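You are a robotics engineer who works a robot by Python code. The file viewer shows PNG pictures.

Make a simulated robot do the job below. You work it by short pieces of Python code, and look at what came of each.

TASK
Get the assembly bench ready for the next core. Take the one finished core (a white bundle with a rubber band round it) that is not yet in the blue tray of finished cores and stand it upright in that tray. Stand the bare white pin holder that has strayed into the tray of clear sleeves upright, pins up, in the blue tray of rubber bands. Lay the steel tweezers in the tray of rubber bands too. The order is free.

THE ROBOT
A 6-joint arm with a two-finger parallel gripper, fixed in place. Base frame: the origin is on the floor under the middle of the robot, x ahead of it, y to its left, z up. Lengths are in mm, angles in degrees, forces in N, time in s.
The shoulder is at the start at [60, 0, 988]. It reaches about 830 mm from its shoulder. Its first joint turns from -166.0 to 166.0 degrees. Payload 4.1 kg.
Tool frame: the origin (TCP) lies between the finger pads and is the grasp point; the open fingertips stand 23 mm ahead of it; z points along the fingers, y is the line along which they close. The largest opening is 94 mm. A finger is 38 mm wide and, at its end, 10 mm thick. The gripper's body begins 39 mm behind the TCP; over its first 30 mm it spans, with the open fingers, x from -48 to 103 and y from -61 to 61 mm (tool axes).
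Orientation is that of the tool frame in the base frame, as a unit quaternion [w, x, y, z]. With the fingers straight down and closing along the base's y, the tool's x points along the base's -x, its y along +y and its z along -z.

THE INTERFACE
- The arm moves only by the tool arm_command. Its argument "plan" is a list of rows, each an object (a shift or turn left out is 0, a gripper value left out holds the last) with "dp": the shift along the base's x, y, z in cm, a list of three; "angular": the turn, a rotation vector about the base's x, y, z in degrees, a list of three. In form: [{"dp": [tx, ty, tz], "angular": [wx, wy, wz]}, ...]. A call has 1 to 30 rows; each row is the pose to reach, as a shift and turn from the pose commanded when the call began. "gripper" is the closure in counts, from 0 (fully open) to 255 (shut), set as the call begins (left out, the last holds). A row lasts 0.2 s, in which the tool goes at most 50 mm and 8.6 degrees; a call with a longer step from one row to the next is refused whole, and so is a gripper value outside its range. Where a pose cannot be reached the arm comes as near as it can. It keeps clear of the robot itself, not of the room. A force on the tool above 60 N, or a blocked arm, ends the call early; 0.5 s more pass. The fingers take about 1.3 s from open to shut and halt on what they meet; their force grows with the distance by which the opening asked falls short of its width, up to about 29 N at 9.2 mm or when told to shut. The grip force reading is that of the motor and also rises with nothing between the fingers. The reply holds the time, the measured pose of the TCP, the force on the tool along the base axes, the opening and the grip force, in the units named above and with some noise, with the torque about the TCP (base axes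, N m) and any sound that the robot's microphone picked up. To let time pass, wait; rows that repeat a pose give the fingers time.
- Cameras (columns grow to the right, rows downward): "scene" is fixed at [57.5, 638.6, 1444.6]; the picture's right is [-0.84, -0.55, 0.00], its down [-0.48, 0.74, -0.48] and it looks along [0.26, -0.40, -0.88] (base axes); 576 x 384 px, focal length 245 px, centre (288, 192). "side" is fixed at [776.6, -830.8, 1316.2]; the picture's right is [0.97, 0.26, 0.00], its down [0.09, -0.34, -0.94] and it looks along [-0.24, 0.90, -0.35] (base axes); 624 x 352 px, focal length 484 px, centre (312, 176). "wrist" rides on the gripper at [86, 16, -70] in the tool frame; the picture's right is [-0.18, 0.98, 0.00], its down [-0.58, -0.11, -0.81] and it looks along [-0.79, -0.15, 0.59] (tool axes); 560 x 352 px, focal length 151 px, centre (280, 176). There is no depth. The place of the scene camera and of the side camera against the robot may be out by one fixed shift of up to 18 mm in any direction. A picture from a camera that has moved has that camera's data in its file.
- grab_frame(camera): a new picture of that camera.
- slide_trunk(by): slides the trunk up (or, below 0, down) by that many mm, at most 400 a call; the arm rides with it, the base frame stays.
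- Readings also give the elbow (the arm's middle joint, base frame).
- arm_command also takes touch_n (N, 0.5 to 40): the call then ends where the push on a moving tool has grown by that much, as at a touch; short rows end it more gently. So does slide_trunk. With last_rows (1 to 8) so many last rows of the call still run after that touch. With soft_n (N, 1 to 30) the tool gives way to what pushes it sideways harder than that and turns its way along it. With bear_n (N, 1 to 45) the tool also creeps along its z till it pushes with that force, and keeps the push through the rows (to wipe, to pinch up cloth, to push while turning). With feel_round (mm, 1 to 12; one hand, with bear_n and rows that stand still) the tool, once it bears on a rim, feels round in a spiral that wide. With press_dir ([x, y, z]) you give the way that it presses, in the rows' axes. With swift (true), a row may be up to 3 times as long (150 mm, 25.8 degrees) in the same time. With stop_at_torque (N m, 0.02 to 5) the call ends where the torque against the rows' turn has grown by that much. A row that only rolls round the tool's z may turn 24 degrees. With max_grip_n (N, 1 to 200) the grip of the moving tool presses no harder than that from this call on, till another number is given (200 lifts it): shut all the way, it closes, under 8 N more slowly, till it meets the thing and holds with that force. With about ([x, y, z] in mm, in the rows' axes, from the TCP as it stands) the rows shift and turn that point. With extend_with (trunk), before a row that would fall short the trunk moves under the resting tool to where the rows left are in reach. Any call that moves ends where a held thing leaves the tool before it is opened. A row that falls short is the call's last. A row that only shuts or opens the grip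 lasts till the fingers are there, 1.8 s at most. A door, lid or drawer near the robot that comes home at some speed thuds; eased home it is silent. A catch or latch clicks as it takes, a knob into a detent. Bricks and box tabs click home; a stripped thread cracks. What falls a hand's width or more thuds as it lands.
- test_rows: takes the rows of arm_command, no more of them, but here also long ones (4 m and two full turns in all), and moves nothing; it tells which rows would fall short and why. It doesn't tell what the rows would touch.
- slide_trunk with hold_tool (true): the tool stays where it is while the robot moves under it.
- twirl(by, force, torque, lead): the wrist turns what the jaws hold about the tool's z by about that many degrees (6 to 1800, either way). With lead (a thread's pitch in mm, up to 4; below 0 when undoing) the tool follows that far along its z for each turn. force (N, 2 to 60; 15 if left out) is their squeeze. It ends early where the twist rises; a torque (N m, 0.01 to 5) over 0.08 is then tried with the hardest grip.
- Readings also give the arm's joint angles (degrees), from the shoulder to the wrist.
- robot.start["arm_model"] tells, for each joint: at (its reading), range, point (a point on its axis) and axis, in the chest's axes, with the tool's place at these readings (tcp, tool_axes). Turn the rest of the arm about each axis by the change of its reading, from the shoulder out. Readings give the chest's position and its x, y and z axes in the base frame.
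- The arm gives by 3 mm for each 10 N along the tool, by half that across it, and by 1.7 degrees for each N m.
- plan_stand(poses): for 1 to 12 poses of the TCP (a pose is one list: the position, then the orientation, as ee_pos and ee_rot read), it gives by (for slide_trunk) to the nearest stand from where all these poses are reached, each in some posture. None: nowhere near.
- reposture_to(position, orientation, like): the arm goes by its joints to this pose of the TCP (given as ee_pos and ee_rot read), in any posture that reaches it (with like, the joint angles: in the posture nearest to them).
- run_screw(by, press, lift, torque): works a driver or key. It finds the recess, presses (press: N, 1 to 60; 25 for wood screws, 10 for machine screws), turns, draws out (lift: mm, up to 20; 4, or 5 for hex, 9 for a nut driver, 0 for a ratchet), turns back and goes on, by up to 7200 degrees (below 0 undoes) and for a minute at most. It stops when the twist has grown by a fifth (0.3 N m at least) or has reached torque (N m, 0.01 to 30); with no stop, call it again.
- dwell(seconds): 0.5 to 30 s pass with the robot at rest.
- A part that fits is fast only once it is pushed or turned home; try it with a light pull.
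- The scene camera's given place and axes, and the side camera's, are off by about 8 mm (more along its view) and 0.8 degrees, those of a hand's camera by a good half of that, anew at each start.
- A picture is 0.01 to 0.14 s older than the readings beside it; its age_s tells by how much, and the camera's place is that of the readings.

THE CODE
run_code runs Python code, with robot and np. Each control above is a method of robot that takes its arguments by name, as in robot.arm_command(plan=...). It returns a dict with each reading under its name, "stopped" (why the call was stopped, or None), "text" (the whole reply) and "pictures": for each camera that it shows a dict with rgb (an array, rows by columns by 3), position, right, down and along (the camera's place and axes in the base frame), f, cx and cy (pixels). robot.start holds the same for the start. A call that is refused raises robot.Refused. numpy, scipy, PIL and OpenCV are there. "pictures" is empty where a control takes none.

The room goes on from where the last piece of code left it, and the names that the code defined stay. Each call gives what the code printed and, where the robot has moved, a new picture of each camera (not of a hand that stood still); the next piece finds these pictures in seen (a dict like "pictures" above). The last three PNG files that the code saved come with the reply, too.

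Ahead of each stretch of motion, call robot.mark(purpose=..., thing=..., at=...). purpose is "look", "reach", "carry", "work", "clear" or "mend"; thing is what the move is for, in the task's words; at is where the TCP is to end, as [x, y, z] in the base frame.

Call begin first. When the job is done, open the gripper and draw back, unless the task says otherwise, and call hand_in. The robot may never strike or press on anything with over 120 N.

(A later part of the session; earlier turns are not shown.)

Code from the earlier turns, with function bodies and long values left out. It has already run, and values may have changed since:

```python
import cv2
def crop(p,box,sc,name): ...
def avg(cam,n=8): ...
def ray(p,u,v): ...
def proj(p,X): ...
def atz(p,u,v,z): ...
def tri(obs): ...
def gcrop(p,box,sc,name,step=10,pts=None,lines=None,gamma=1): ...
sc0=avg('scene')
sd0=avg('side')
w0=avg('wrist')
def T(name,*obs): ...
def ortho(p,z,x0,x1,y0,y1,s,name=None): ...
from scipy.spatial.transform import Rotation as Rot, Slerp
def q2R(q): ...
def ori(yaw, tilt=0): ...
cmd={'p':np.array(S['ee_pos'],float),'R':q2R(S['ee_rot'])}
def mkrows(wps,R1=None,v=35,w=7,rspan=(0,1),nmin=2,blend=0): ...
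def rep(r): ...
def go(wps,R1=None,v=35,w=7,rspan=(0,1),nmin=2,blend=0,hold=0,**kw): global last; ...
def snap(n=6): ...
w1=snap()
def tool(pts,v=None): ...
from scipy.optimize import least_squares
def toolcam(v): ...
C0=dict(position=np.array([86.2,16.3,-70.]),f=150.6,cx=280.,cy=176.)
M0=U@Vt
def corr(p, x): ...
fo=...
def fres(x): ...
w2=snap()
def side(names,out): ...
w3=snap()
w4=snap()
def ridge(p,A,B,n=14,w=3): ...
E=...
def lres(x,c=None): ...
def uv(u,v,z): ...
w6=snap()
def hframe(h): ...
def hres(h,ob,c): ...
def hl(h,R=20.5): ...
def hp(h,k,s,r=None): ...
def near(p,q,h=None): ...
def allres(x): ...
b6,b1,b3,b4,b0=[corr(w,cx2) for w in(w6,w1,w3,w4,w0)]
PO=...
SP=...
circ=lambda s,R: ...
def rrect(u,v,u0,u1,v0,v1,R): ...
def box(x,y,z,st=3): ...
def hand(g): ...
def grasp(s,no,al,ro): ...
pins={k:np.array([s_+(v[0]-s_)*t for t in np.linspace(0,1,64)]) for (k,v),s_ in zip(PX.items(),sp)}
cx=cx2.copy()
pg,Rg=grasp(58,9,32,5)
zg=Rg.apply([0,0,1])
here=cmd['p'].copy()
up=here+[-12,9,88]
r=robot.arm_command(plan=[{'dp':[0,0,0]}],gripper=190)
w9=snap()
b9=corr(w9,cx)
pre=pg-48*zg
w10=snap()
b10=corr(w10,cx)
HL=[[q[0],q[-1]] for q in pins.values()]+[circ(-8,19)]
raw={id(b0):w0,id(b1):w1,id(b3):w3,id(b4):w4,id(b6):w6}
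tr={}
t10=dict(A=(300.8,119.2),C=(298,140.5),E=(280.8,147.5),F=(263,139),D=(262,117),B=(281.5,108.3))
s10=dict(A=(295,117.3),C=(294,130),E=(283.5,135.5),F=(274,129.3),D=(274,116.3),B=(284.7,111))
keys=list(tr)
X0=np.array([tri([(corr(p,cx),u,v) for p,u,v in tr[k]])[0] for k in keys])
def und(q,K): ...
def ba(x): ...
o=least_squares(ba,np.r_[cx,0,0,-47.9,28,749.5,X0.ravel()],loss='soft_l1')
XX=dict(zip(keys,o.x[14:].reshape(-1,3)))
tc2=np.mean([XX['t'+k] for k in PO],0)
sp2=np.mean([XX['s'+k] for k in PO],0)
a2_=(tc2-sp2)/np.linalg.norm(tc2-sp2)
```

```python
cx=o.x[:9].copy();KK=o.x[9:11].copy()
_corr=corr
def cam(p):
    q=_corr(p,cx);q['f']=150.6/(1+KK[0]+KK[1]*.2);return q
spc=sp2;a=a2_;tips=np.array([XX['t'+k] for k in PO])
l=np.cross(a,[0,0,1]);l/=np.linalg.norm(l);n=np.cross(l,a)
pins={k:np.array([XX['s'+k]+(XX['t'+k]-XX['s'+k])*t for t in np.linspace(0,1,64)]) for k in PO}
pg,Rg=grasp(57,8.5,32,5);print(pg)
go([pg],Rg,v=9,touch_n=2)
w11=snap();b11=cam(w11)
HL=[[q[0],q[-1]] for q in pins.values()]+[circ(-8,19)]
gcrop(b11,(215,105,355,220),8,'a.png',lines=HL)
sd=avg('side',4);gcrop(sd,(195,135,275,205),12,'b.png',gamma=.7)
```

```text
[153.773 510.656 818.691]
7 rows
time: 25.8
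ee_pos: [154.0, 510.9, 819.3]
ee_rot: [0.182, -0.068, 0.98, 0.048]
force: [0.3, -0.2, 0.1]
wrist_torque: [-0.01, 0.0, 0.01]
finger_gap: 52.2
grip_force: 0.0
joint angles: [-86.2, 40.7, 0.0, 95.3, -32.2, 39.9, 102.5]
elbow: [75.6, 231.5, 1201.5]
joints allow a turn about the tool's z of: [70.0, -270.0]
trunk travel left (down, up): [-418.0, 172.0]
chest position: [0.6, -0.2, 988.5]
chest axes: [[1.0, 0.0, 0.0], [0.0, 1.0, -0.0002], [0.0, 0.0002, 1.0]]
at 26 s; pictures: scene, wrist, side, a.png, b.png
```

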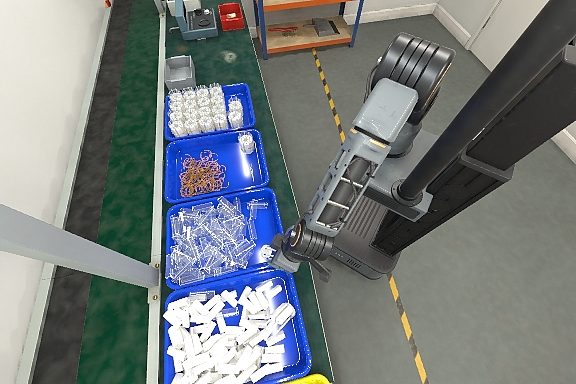

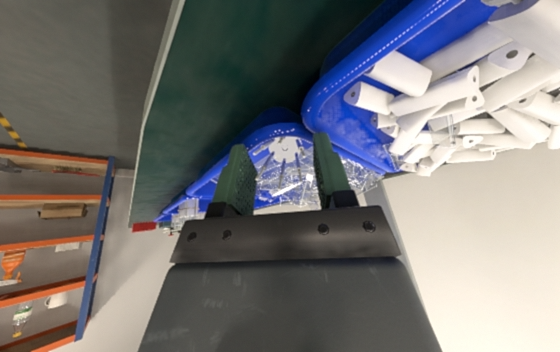

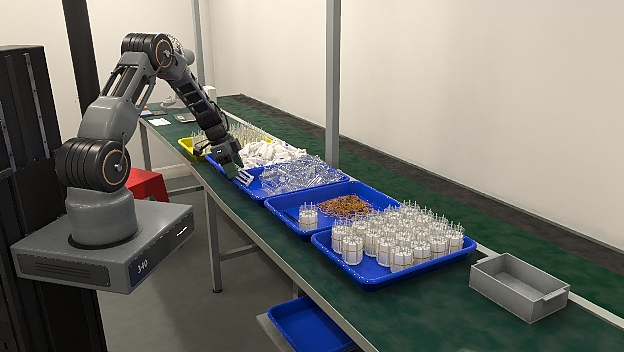

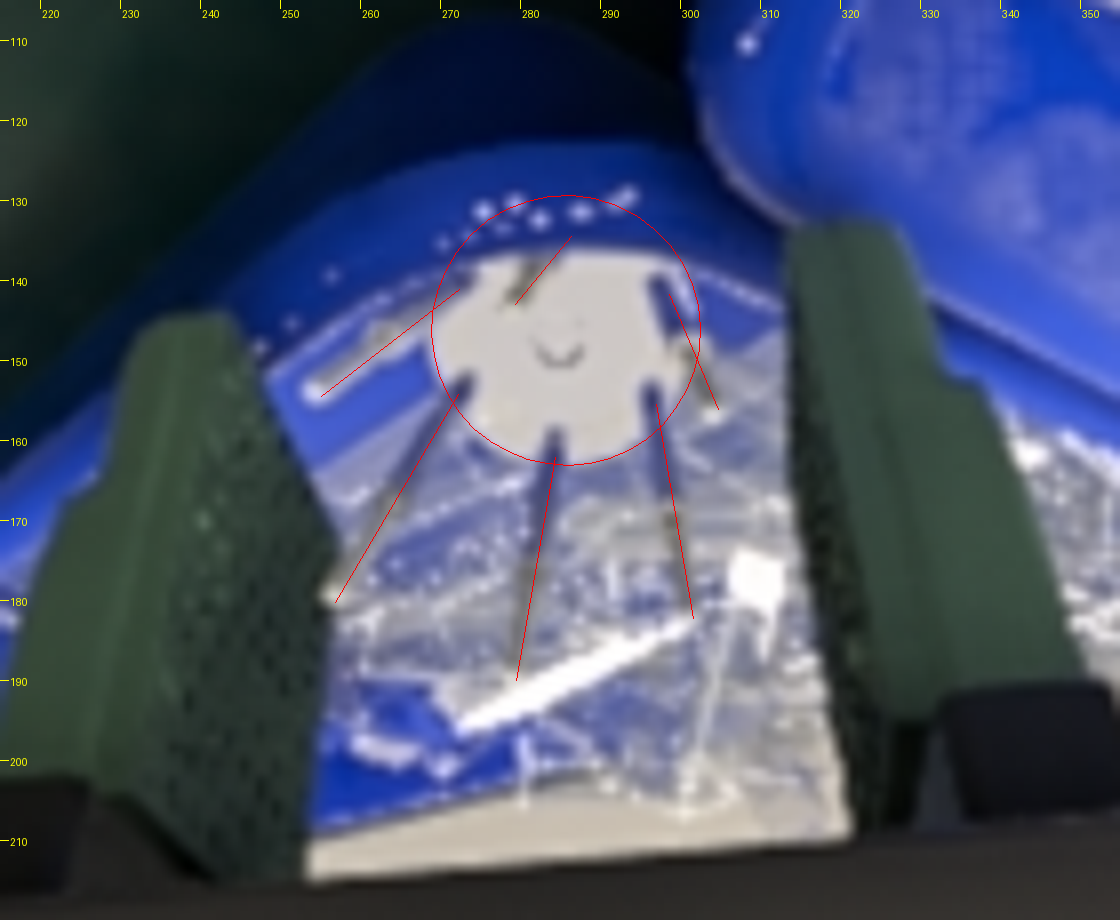

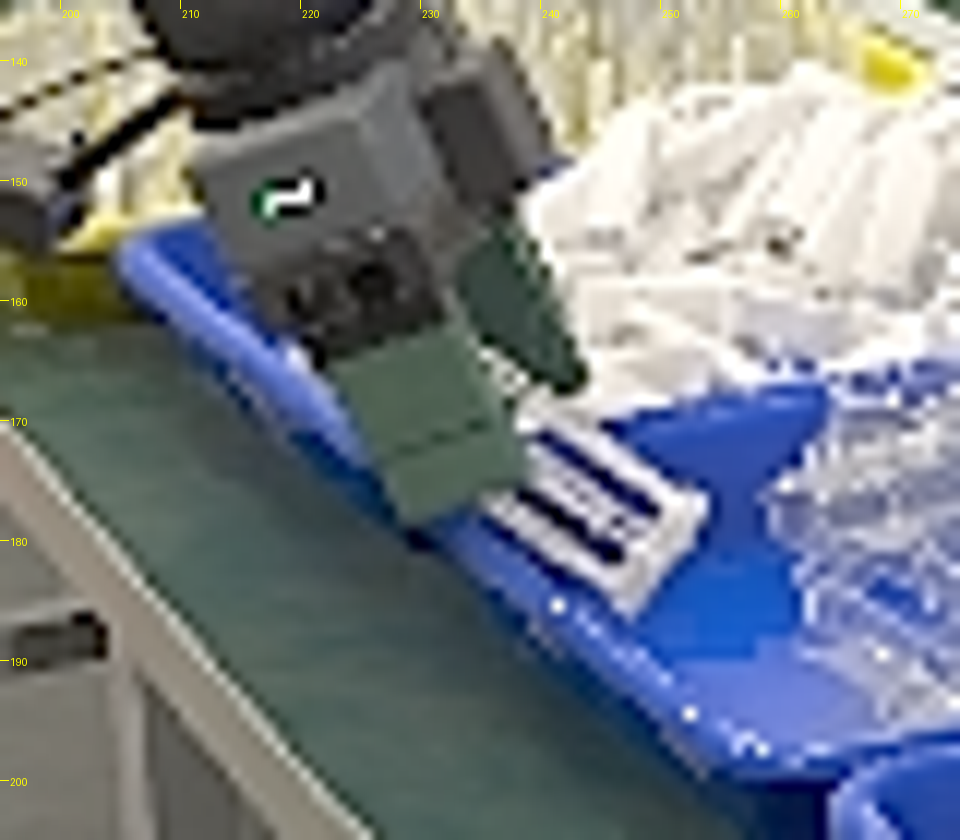

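```python
r=robot.arm_command(plan=[{'dp':[0,0,0]}],gripper=255,max_grip_n=10);last=r;print(r['text'])
w12=snap();b12=cam(w12)
gcrop(b12,(215,105,355,220),8,'a.png',lines=HL)
sd=avg('side',4);gcrop(sd,(195,135,275,205),12,'b.png',gamma=.7)
```

```text
time: 27.5
ee_pos: [154.0, 512.3, 819.2]
ee_rot: [0.182, -0.068, 0.98, 0.047]
force: [-0.8, -0.2, -0.4]
mean force: [-0.05, 0.29, 0.16]
wrist_torque: [0.0, 0.03, 0.01]
finger_gap: 37.3
grip_force: 8.5
joint angles: [-86.2, 40.9, 0.0, 95.1, -32.1, 40.1, 102.4]
elbow: [73.8, 232.0, 1202.4]
joints allow a turn about the tool's z of: [70.0, -270.0]
trunk travel left (down, up): [-418.0, 172.0]
chest position: [0.6, -0.2, 988.5]
chest axes: [[1.0, 0.0, 0.0], [0.0, 1.0, -0.0002], [0.0, 0.0002, 1.0]]
at 28 s; pictures: scene, wrist, side, a.png, b.png
```

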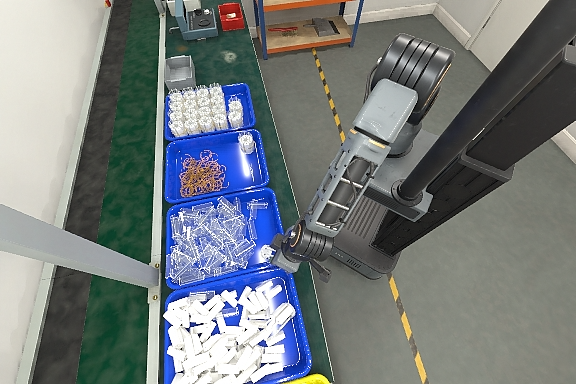

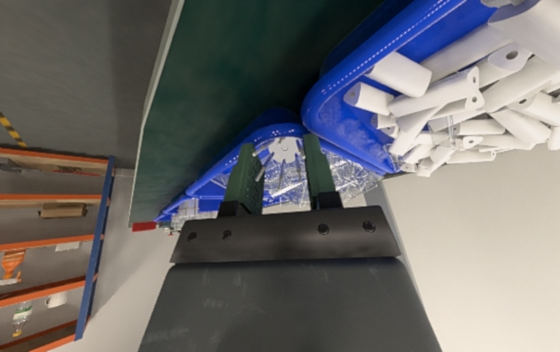

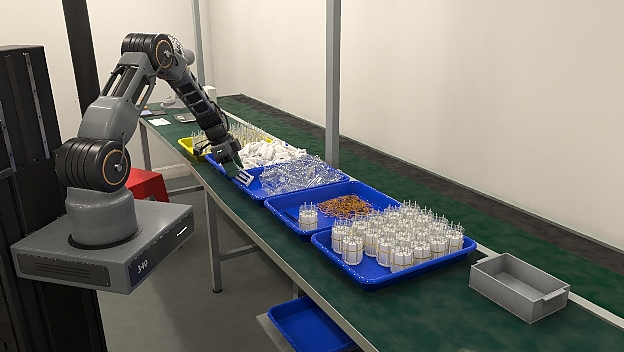

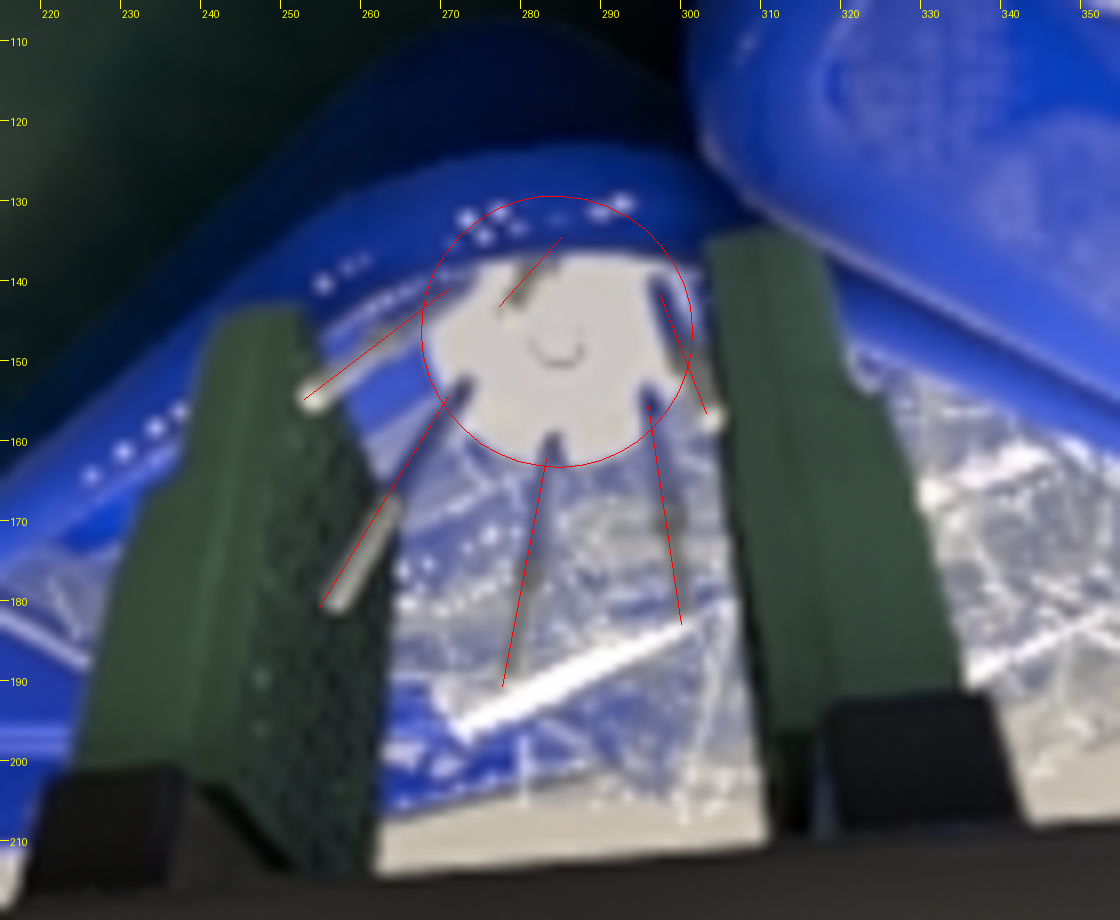

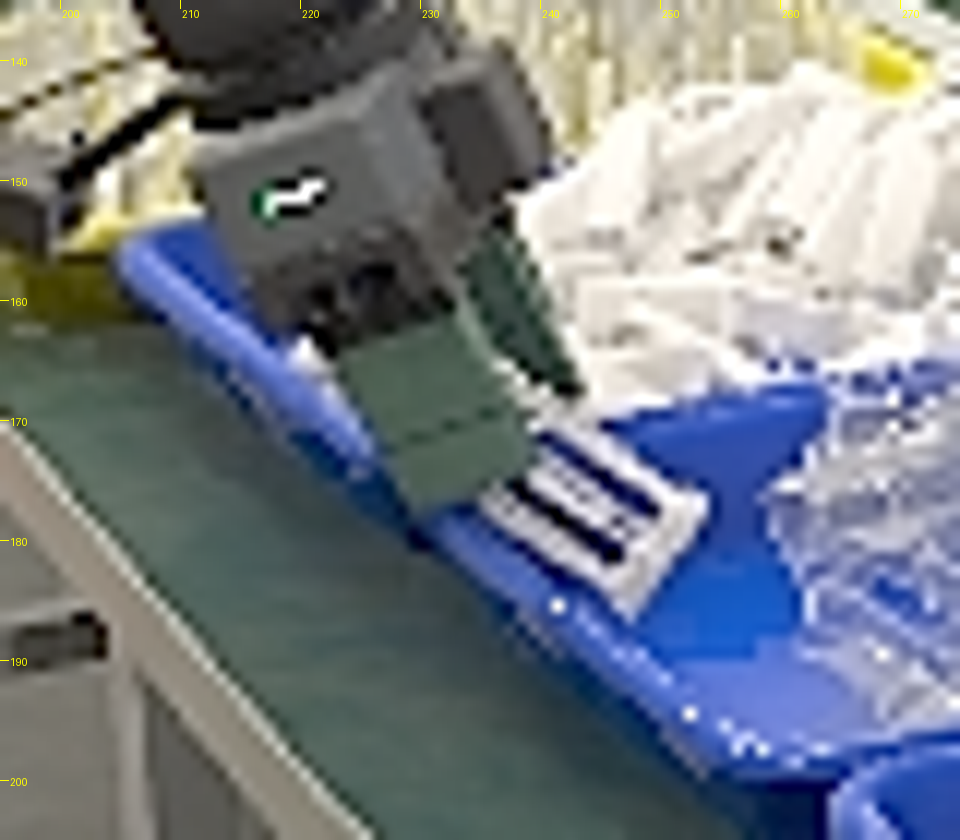

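```python
pgm=np.array([154,511.3,819.2])
toT=lambda X:Rg.inv().apply(np.array(X)-pgm)
HT=[toT(x) for x in HL];bT=toT(spc-14*a);aT=Rg.inv().apply(a);print(bT,aT)
Rp=ori(15,-32);print(Rp.apply(aT))
site=uv(65,555,752);pp=site-Rp.apply(bT);print(pp)
path=[cmd['p']+[3,-3,82],[pp[0]-15,pp[1]+5,900],pp+[0,0,25]]
rows,_,_=mkrows(path,Rp,v=30,w=6,blend=45,rspan=(0.2,.85));t=robot.test_rows(plan=rows)['text'];print(t);assert 'every row' in t
for rw in rows:
    R_=Rot.from_rotvec(rw['angular'],degrees=True)*cmd['R'];c=cmd['p']+np.array(rw['dp'])*10+R_.apply(toT(circ(-14,19)));m=c.mean(0);print(round((m[0]-m[1])/2**.5),round((m[0]+m[1])/2**.5),round(c[:,2].min()),end=' | ')
robot.mark(purpose='carry',thing='bare white pin holder',at=pp.round().tolist())
go(path,Rp,v=30,w=6,blend=45,rspan=(0.2,.85))
w13=snap();b13=cam(w13)
def tcp(p):
    Mw=np.array([p['right'],p['down'],p['along']]);Rt=Rot.from_matrix(Mw.T@M0);return p['position']-Rt.apply(C0['position']),Rt
pt,Rt=tcp(w13)
gcrop(b13,(215,105,355,220),8,'a.png',lines=[pt+Rt.apply(x) for x in HT])
sd=avg('side',6);sc=avg('scene',6);gcrop(sd,(275,160,345,235),12,'b.png');gcrop(sc,(195,125,275,195),12,'c.png')
```

```text
[-29.951  -0.639  65.034] [ 0.53  -0.    -0.848]
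[0. 0. 1.]
[446.995 349.445 823.024]
every row is in reach
-224 513 764 | -223 513 778 | -222 513 796 | -217 514 816 | -202 516 829 | -180 520 831 | -156 524 829 | -131 528 827 | -106 531 825 | -80 534 824 | -55 537 824 | -31 540 824 | -7 542 825 | 15 545 826 | 35 547 824 | 51 549 816 | 58 552 800 | 62 554 787 | 65 555 777 | 19 rows
time: 31.7
ee_pos: [447.6, 349.1, 847.5]
ee_rot: [-0.272, -0.125, 0.953, -0.037]
force: [0.0, -0.6, -0.1]
wrist_torque: [0.0, -0.01, 0.0]
finger_gap: 37.2
grip_force: 7.9
joint angles: [-38.0, 59.8, 0.0, 56.2, 11.8, 93.7, 20.6]
elbow: [287.8, 173.6, 1113.9]
joints allow a turn about the tool's z of: [150.0, -190.0]
trunk travel left (down, up): [-418.0, 172.0]
chest position: [0.6, -0.3, 988.5]
chest axes: [[1.0, 0.0, 0.0001], [0.0, 1.0, -0.0001], [-0.0001, 0.0001, 1.0]]
at 32 s; pictures: scene, wrist, side, a.png, b.png, c.png
```

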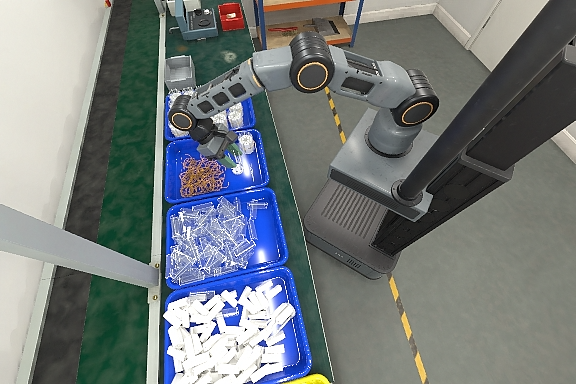

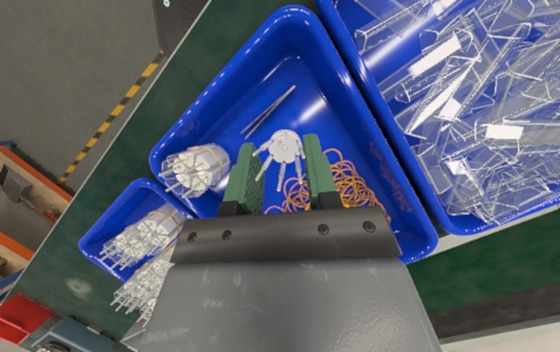

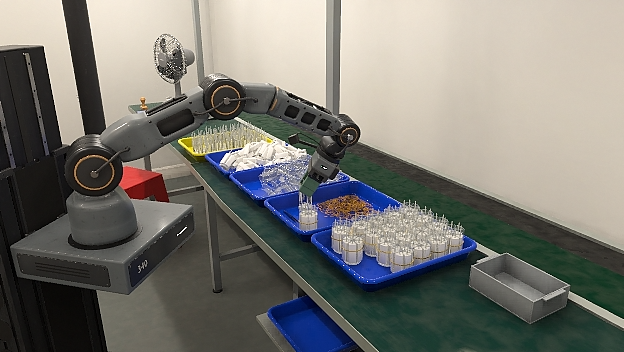

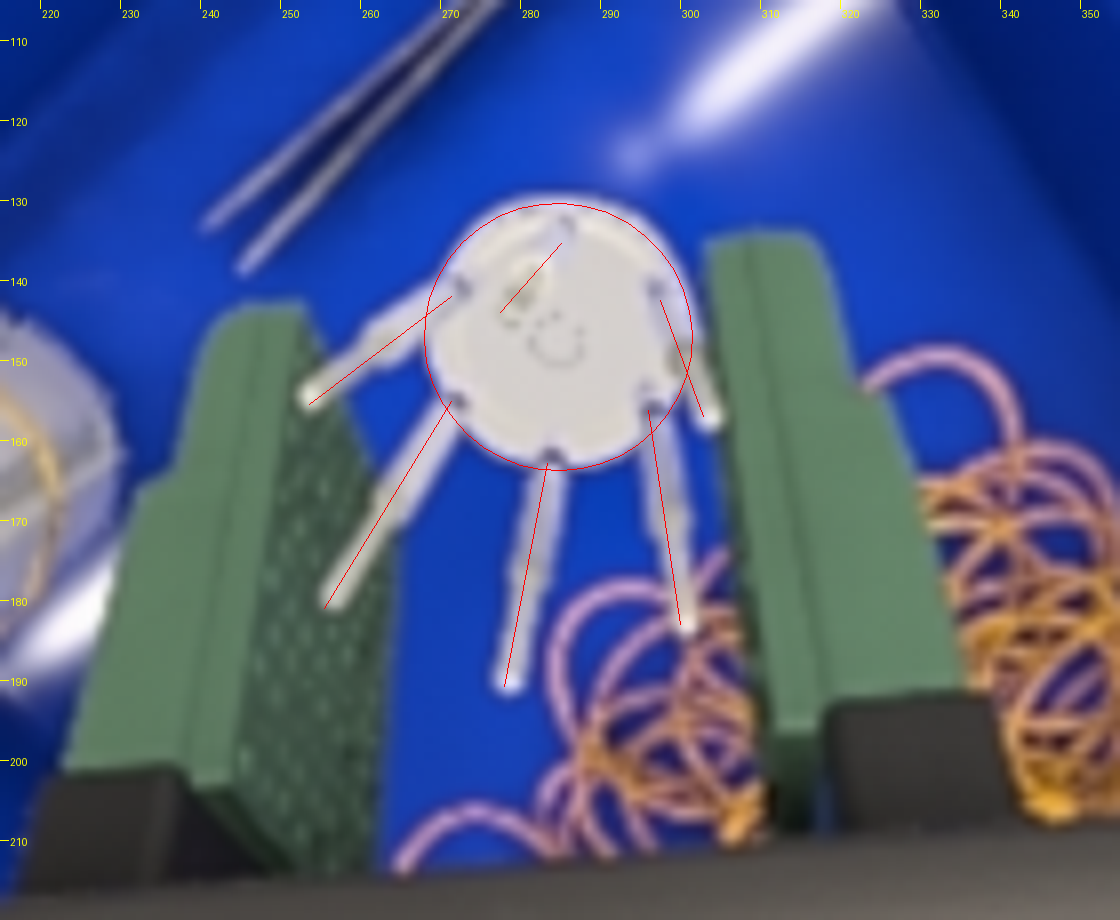

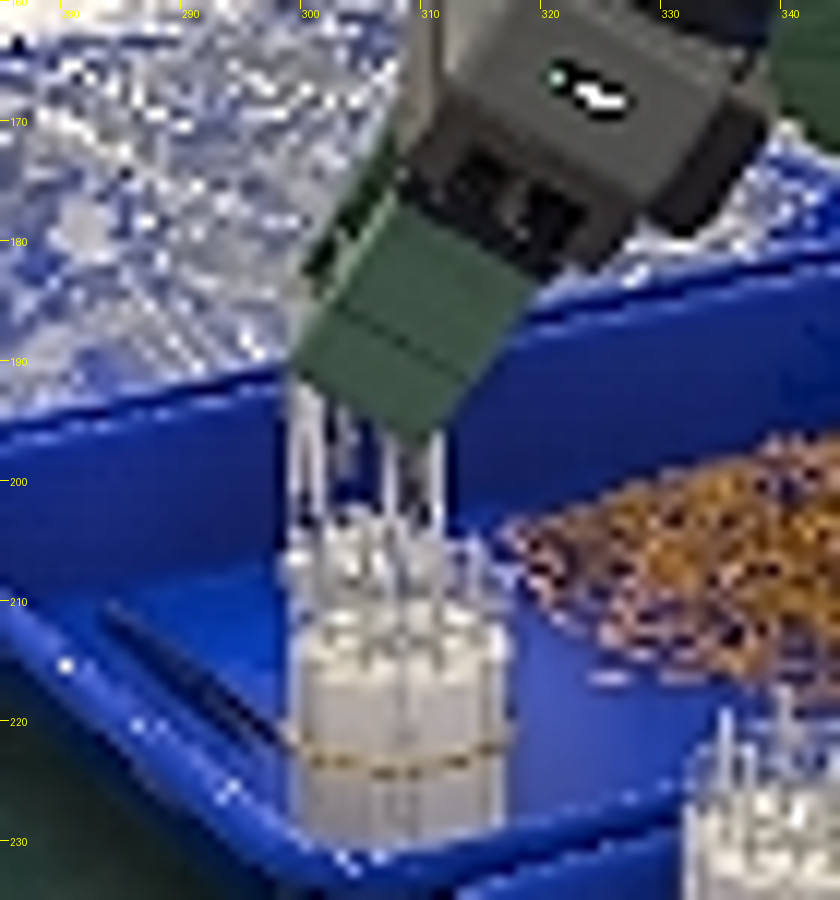

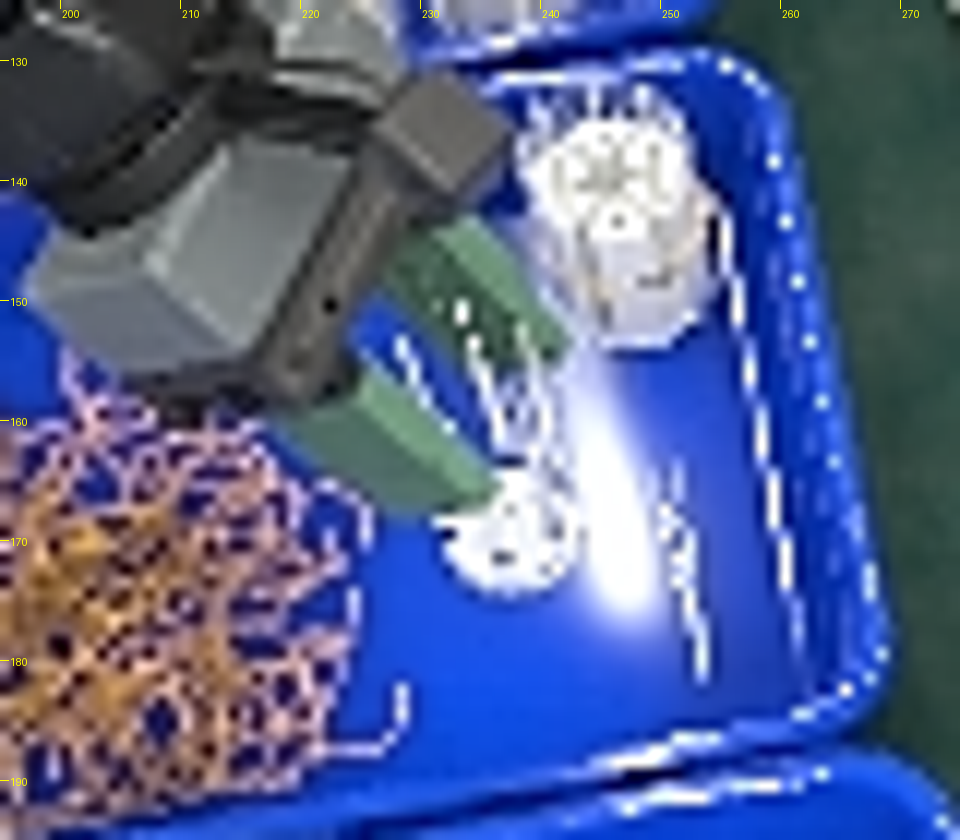

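```python
def down_touch(dist,fast,touch=1.5,step=2):
    zs=list(np.arange(5,fast+.1,5));z0=zs[-1] if zs else 0;zs+=list(np.arange(z0+step,dist+.1,step))
    global last
    r=robot.arm_command(plan=[{'dp':[0,0,-z/10]} for z in zs],touch_n=touch);last=r;print(r['text'])
    cmd['p']=cmd['p']+[0,0,-zs[-1]]
    if r['stopped']: cmd['p'][2]=r['ee_pos'][2]
    return r
down_touch(31,15)
w14=snap();b14=cam(w14);pt,Rt=tcp(w14);print(pt)
gcrop(b14,(215,105,355,220),8,'a.png',lines=[pt+Rt.apply(x) for x in HT])
gcrop(b13,(70,125,250,310),5,'o0.png');gcrop(b14,(50,135,230,320),5,'o1.png');side(['o0.png','o1.png'],'b.png')
```

```text
time: 34.0
ee_pos: [448.4, 350.1, 825.8]
ee_rot: [-0.272, -0.125, 0.953, -0.037]
force: [-1.0, -0.6, 1.4]
wrist_torque: [0.02, 0.02, -0.02]
finger_gap: 37.2
grip_force: 8.6
joint angles: [-38.1, 62.3, 0.0, 55.6, 11.8, 91.9, 20.3]
elbow: [290.9, 182.9, 1101.5]
joints allow a turn about the tool's z of: [150.0, -190.0]
trunk travel left (down, up): [-418.0, 172.0]
chest position: [0.6, -0.3, 988.5]
chest axes: [[1.0, 0.0, 0.0], [0.0, 1.0, -0.0001], [0.0, 0.0001, 1.0]]
stopped in row 9: the force on the tool changed by as much as was asked; the commanded pose now lies on the row's line, as far along as the tool got
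[449.34  350.627 824.388]
at 34 s; pictures: scene, wrist, side, a.png, b.png
```

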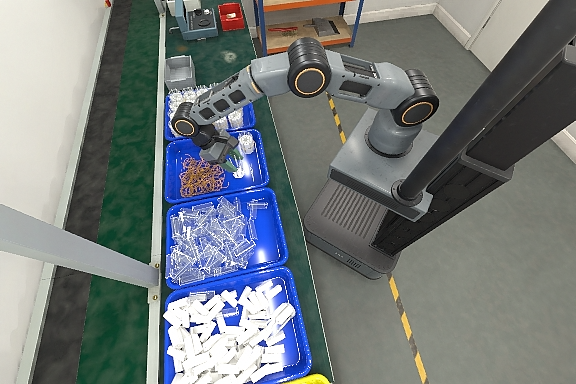

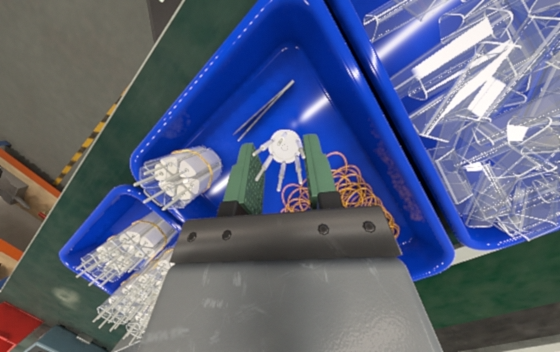

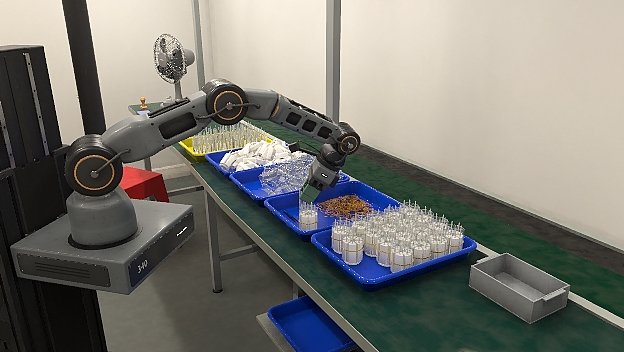

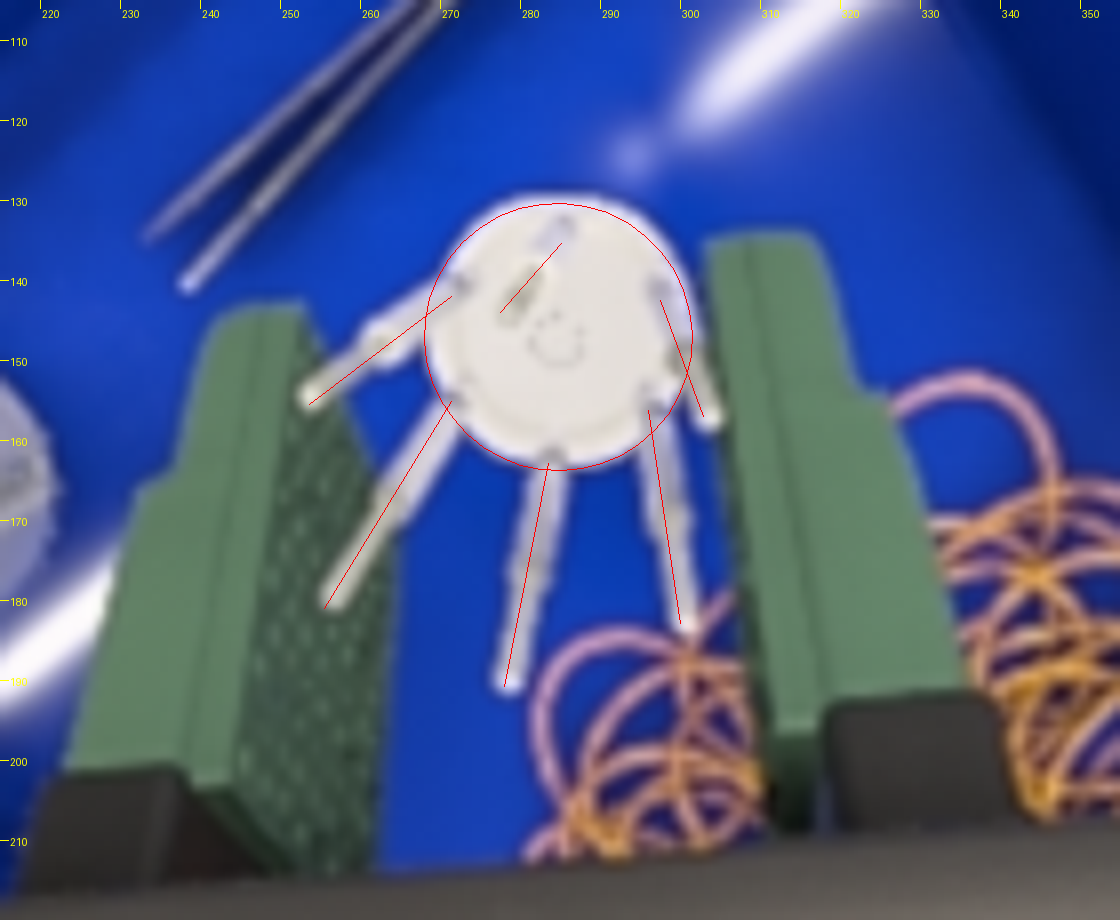

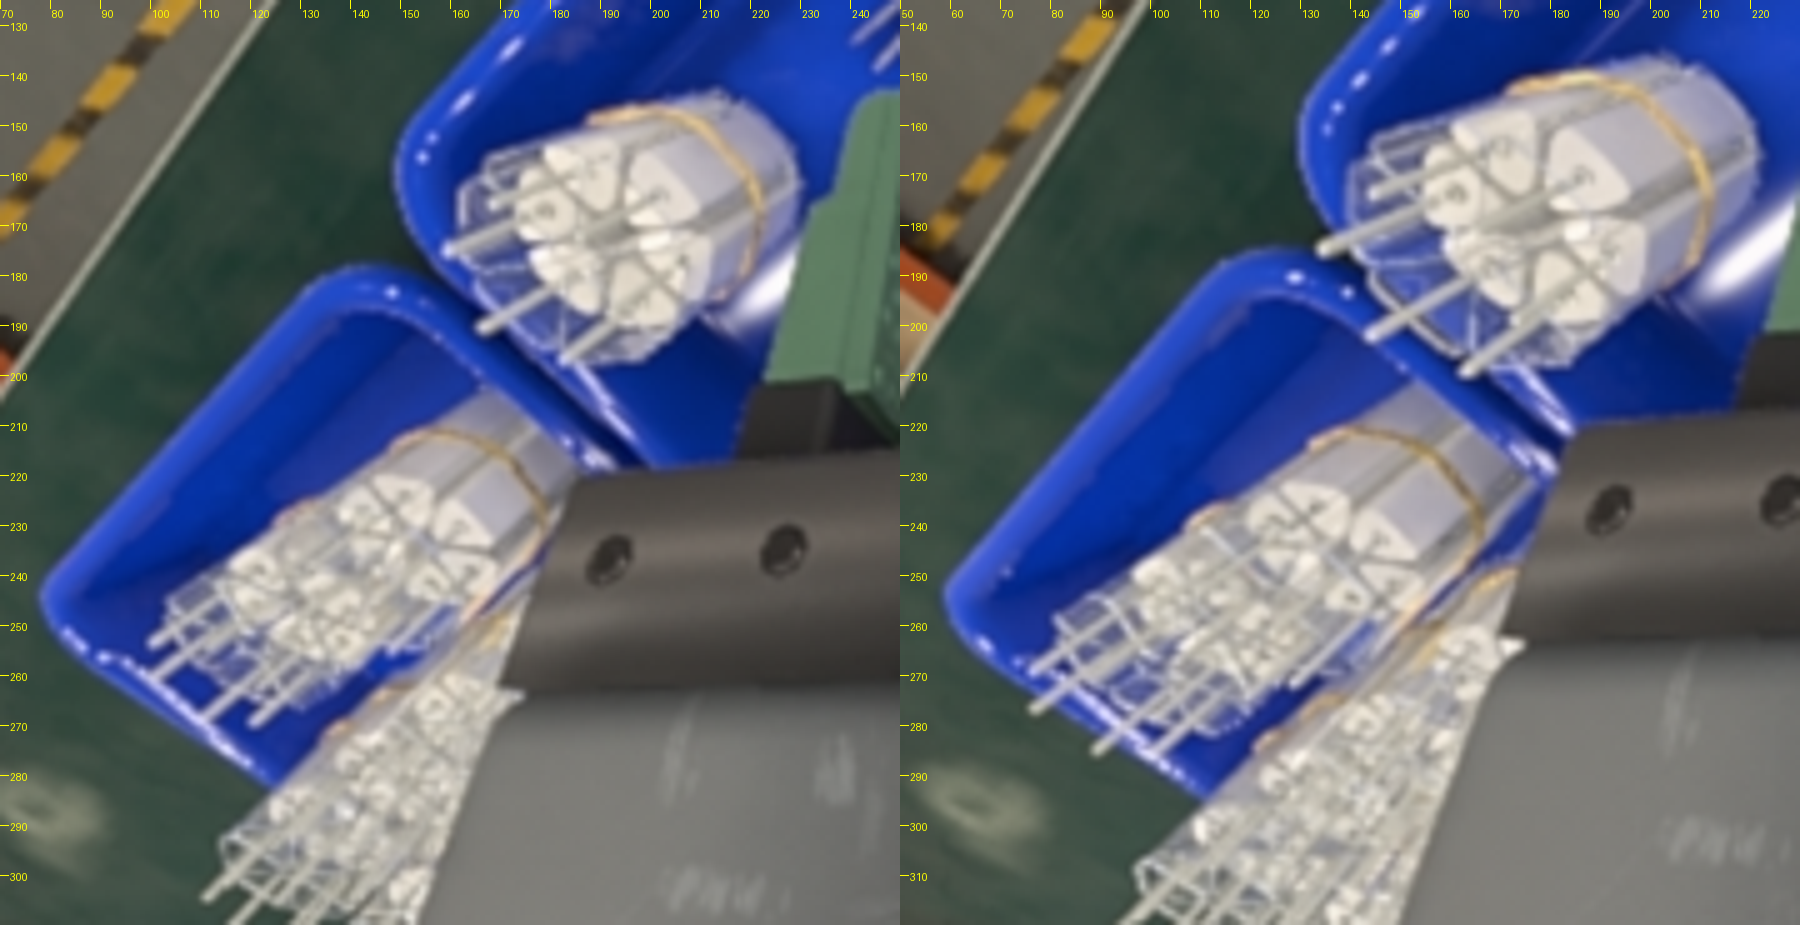

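```python
b9=cam(w9);b0=cam(w0)
def camu(p):
    q=_corr(p,cx);X,Y=np.meshgrid(np.arange(560)+.5,np.arange(352)+.5);Q=np.stack([X,Y],-1);D=Q.copy()
    for _ in range(8): D=D+(Q-und(D,KK))
    q['rgb']=cv2.remap(p['rgb'].astype(np.float32),(D[...,0]-.5).astype(np.float32),(D[...,1]-.5).astype(np.float32),cv2.INTER_CUBIC);return q
def triu(obs): return tri([(_corr(p,cx),*und([u,v],KK)) for p,u,v in obs])
print(triu([(w13,192.5,172),(w14,175,179.5),(w0,260,193.3)]))
print(triu([(w13,192.5,172),(w14,175,179.5),(w9,291,188)]))
ortho(camu(w13),806,420,720,-10,330,3,'o0.png');ortho(camu(w13),786,420,720,-10,330,3,'o1.png');side(['o0.png','o1.png'],'a.png')
ortho(sc0,796,420,760,-10,330,2.6,'o0.png');ortho(sd0,741,520,820,-50,290,2.6,'o1.png');side(['o0.png','o1.png'],'b.png')
ortho(camu(w13),806,430,530,200,300,7,'o0.png');ortho(camu(w9),806,430,530,200,300,7,'o1.png');side(['o0.png','o1.png'],'c.png')
```

```text
(array([474. , 247.3, 807.4]), [array([-0.5,  0.2]), array([-1. ,  0.3]), array([ 0.2, -0.2])])
(array([469.9, 249.8, 812.2]), [array([-1.8, -1.5]), array([-3.3, -1.4]), array([ 3.1, -1.1])])
at 34 s; pictures: a.png, b.png, c.png
```

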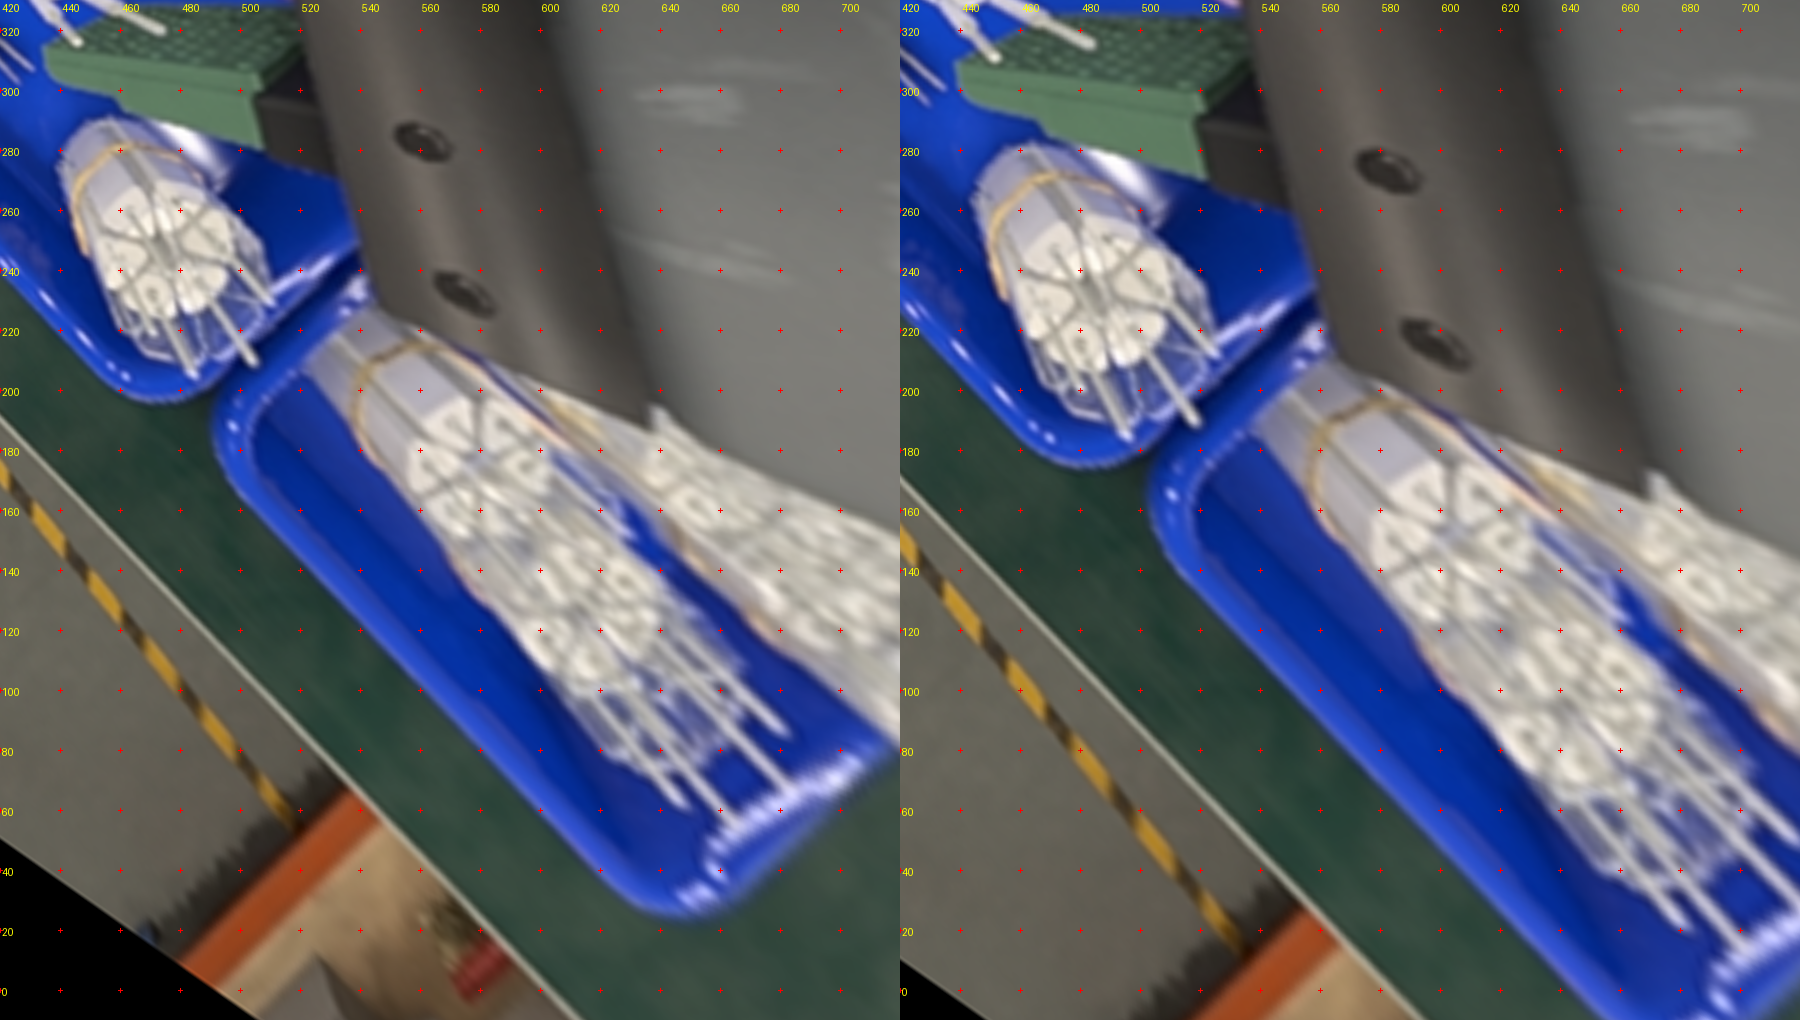

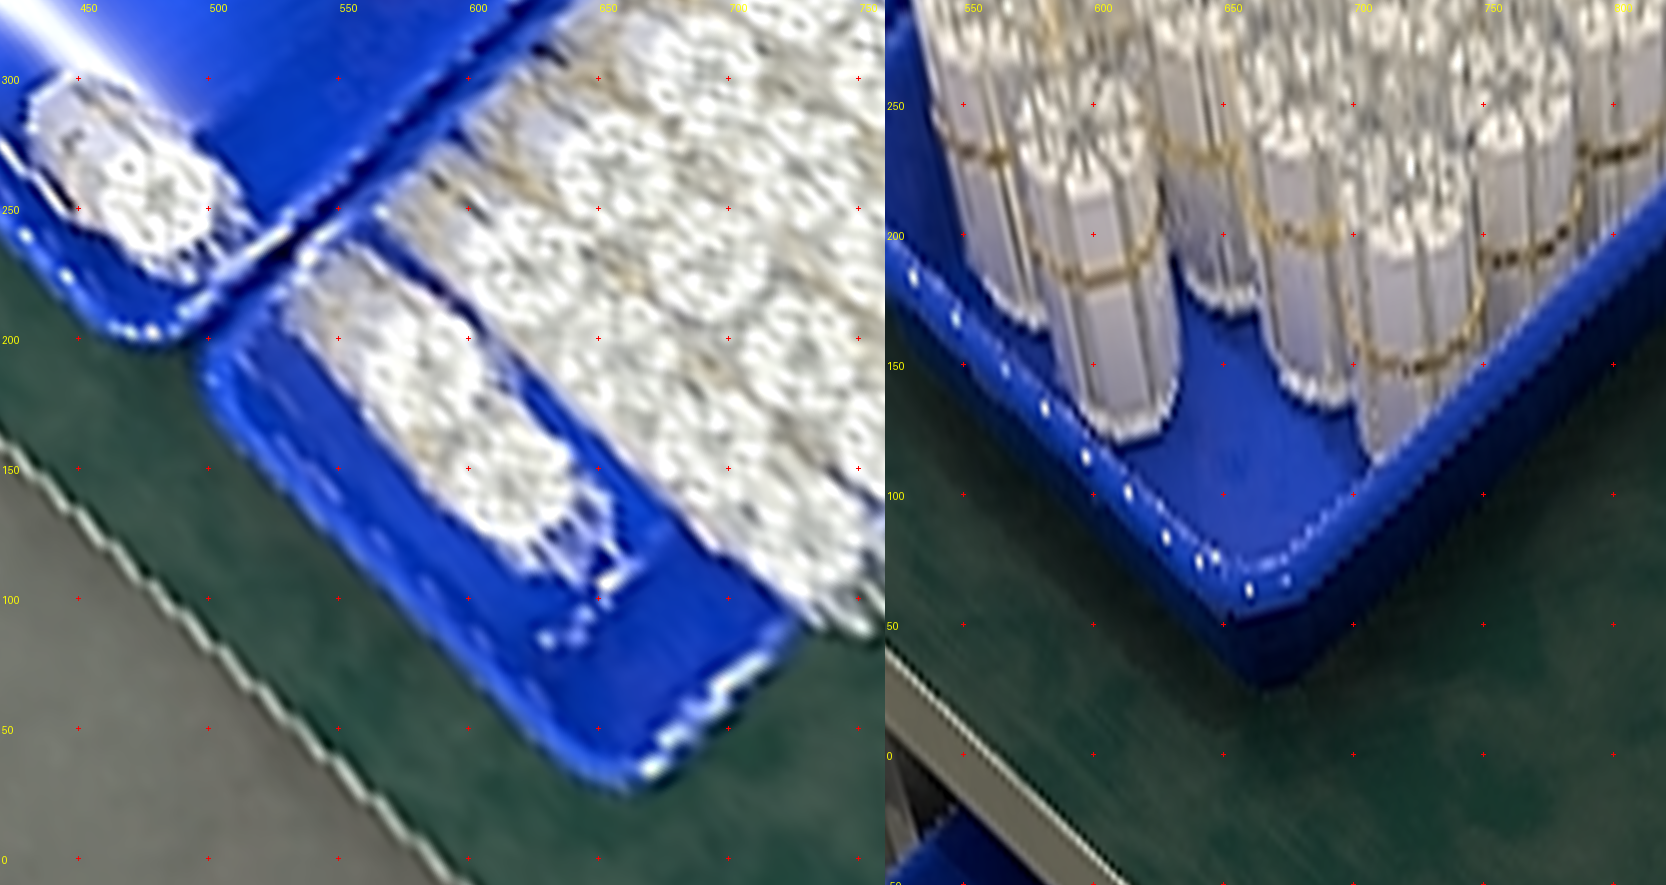

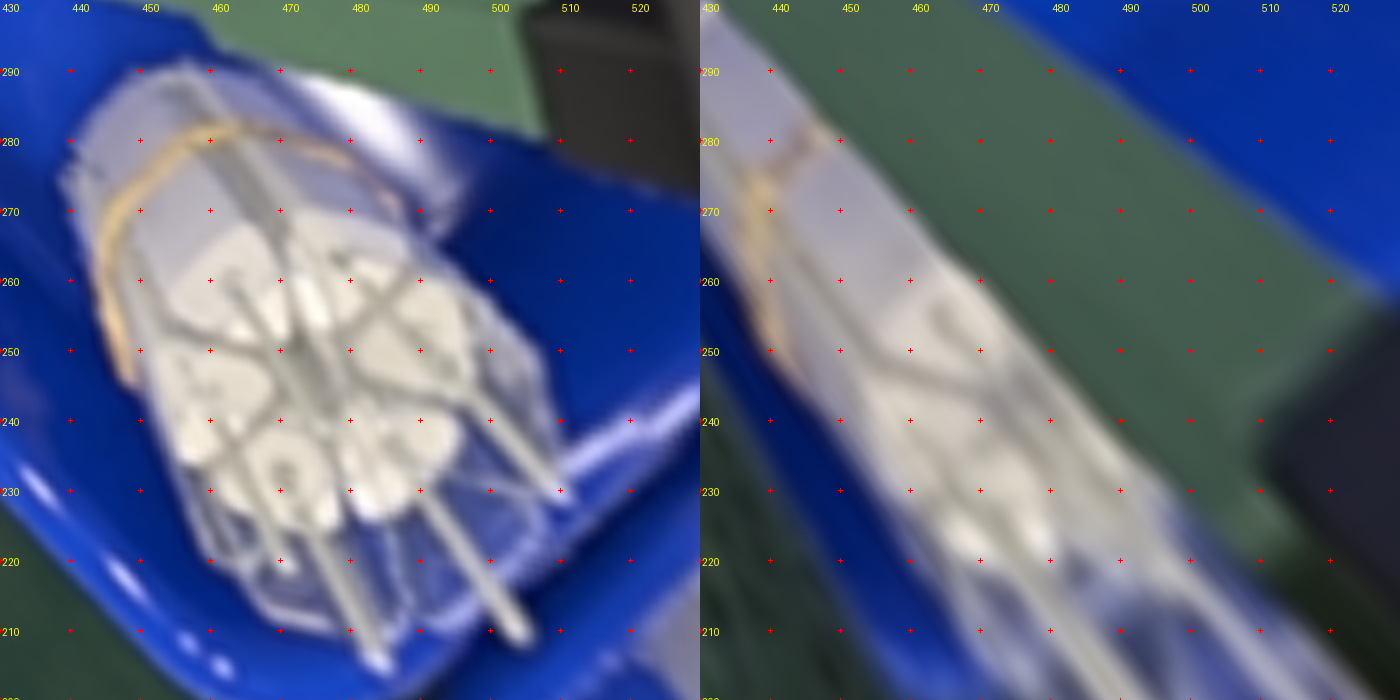

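```python
cmd['p']=np.array([448.3,350,825.0])
here=cmd['p'].copy();up=here+[18,2,55]
robot.mark(purpose='clear',thing='bare white pin holder',at=up.round().tolist())
r=robot.arm_command(plan=[{'dp':[0,0,0]}],gripper=84);print(r['text'])
go([up],v=22)
robot.mark(purpose='reach',thing='finished core',at=[474,247,808])
go([[474,255,884],[474,247,868]],ori(45),v=25,w=7,blend=15,rspan=(0,.9))
w15=snap();b15=camu(w15)
def ring(c,z,R): return [[c[0]+R*np.cos(t),c[1]+R*np.sin(t),z] for t in np.linspace(0,2*np.pi,40)]
gcrop(b15,(180,50,420,220),5,'a.png',lines=[ring([474,247],808,23)],gamma=1.3)
ortho(b15,808,430,530,200,300,7,'b.png')
```

```text
time: 34.8
ee_pos: [448.4, 350.3, 825.6]
ee_rot: [-0.272, -0.125, 0.953, -0.037]
force: [0.2, 0.6, 0.3]
mean force: [-0.28, -0.2, 0.18]
wrist_torque: [-0.01, -0.03, -0.03]
finger_gap: 63.0
grip_force: 0.1
joint angles: [-38.1, 62.3, 0.0, 55.6, 11.8, 91.9, 20.3]
elbow: [290.9, 182.9, 1101.5]
joints allow a turn about the tool's z of: [150.0, -190.0]
trunk travel left (down, up): [-418.0, 172.0]
chest position: [0.6, -0.2, 988.5]
chest axes: [[1.0, 0.0, 0.0], [0.0, 1.0, -0.0002], [0.0, 0.0002, 1.0]]
4 rows
time: 35.9
ee_pos: [466.4, 351.6, 881.3]
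ee_rot: [-0.272, -0.125, 0.953, -0.037]
force: [-0.2, 0.0, 1.1]
wrist_torque: [0.0, 0.02, -0.02]
finger_gap: 63.0
grip_force: 0.1
joint angles: [-37.2, 61.7, 0.0, 46.8, 11.5, 101.2, 21.4]
elbow: [293.3, 176.6, 1104.2]
joints allow a turn about the tool's z of: [150.0, -190.0]
trunk travel left (down, up): [-418.0, 172.0]
chest position: [0.6, -0.2, 988.5]
chest axes: [[1.0, 0.0, 0.0], [0.0, 1.0, -0.0002], [0.0, 0.0002, 1.0]]
9 rows
time: 38.1
ee_pos: [474.0, 246.9, 870.0]
ee_rot: [0.001, -0.386, 0.923, 0.0]
force: [1.0, 0.3, -0.8]
wrist_torque: [-0.02, 0.02, -0.03]
finger_gap: 63.0
grip_force: 0.0
joint angles: [-30.9, 32.5, 0.0, 96.8, -0.1, 50.6, -14.3]
elbow: [229.6, 103.6, 1229.7]
joints allow a turn about the tool's z of: [180.0, -150.0]
trunk travel left (down, up): [-418.0, 172.0]
chest position: [0.5, -0.3, 988.5]
chest axes: [[1.0, 0.0, 0.0001], [0.0, 1.0, -0.0001], [-0.0001, 0.0001, 1.0]]
at 38 s; pictures: scene, wrist, side, a.png, b.png
```

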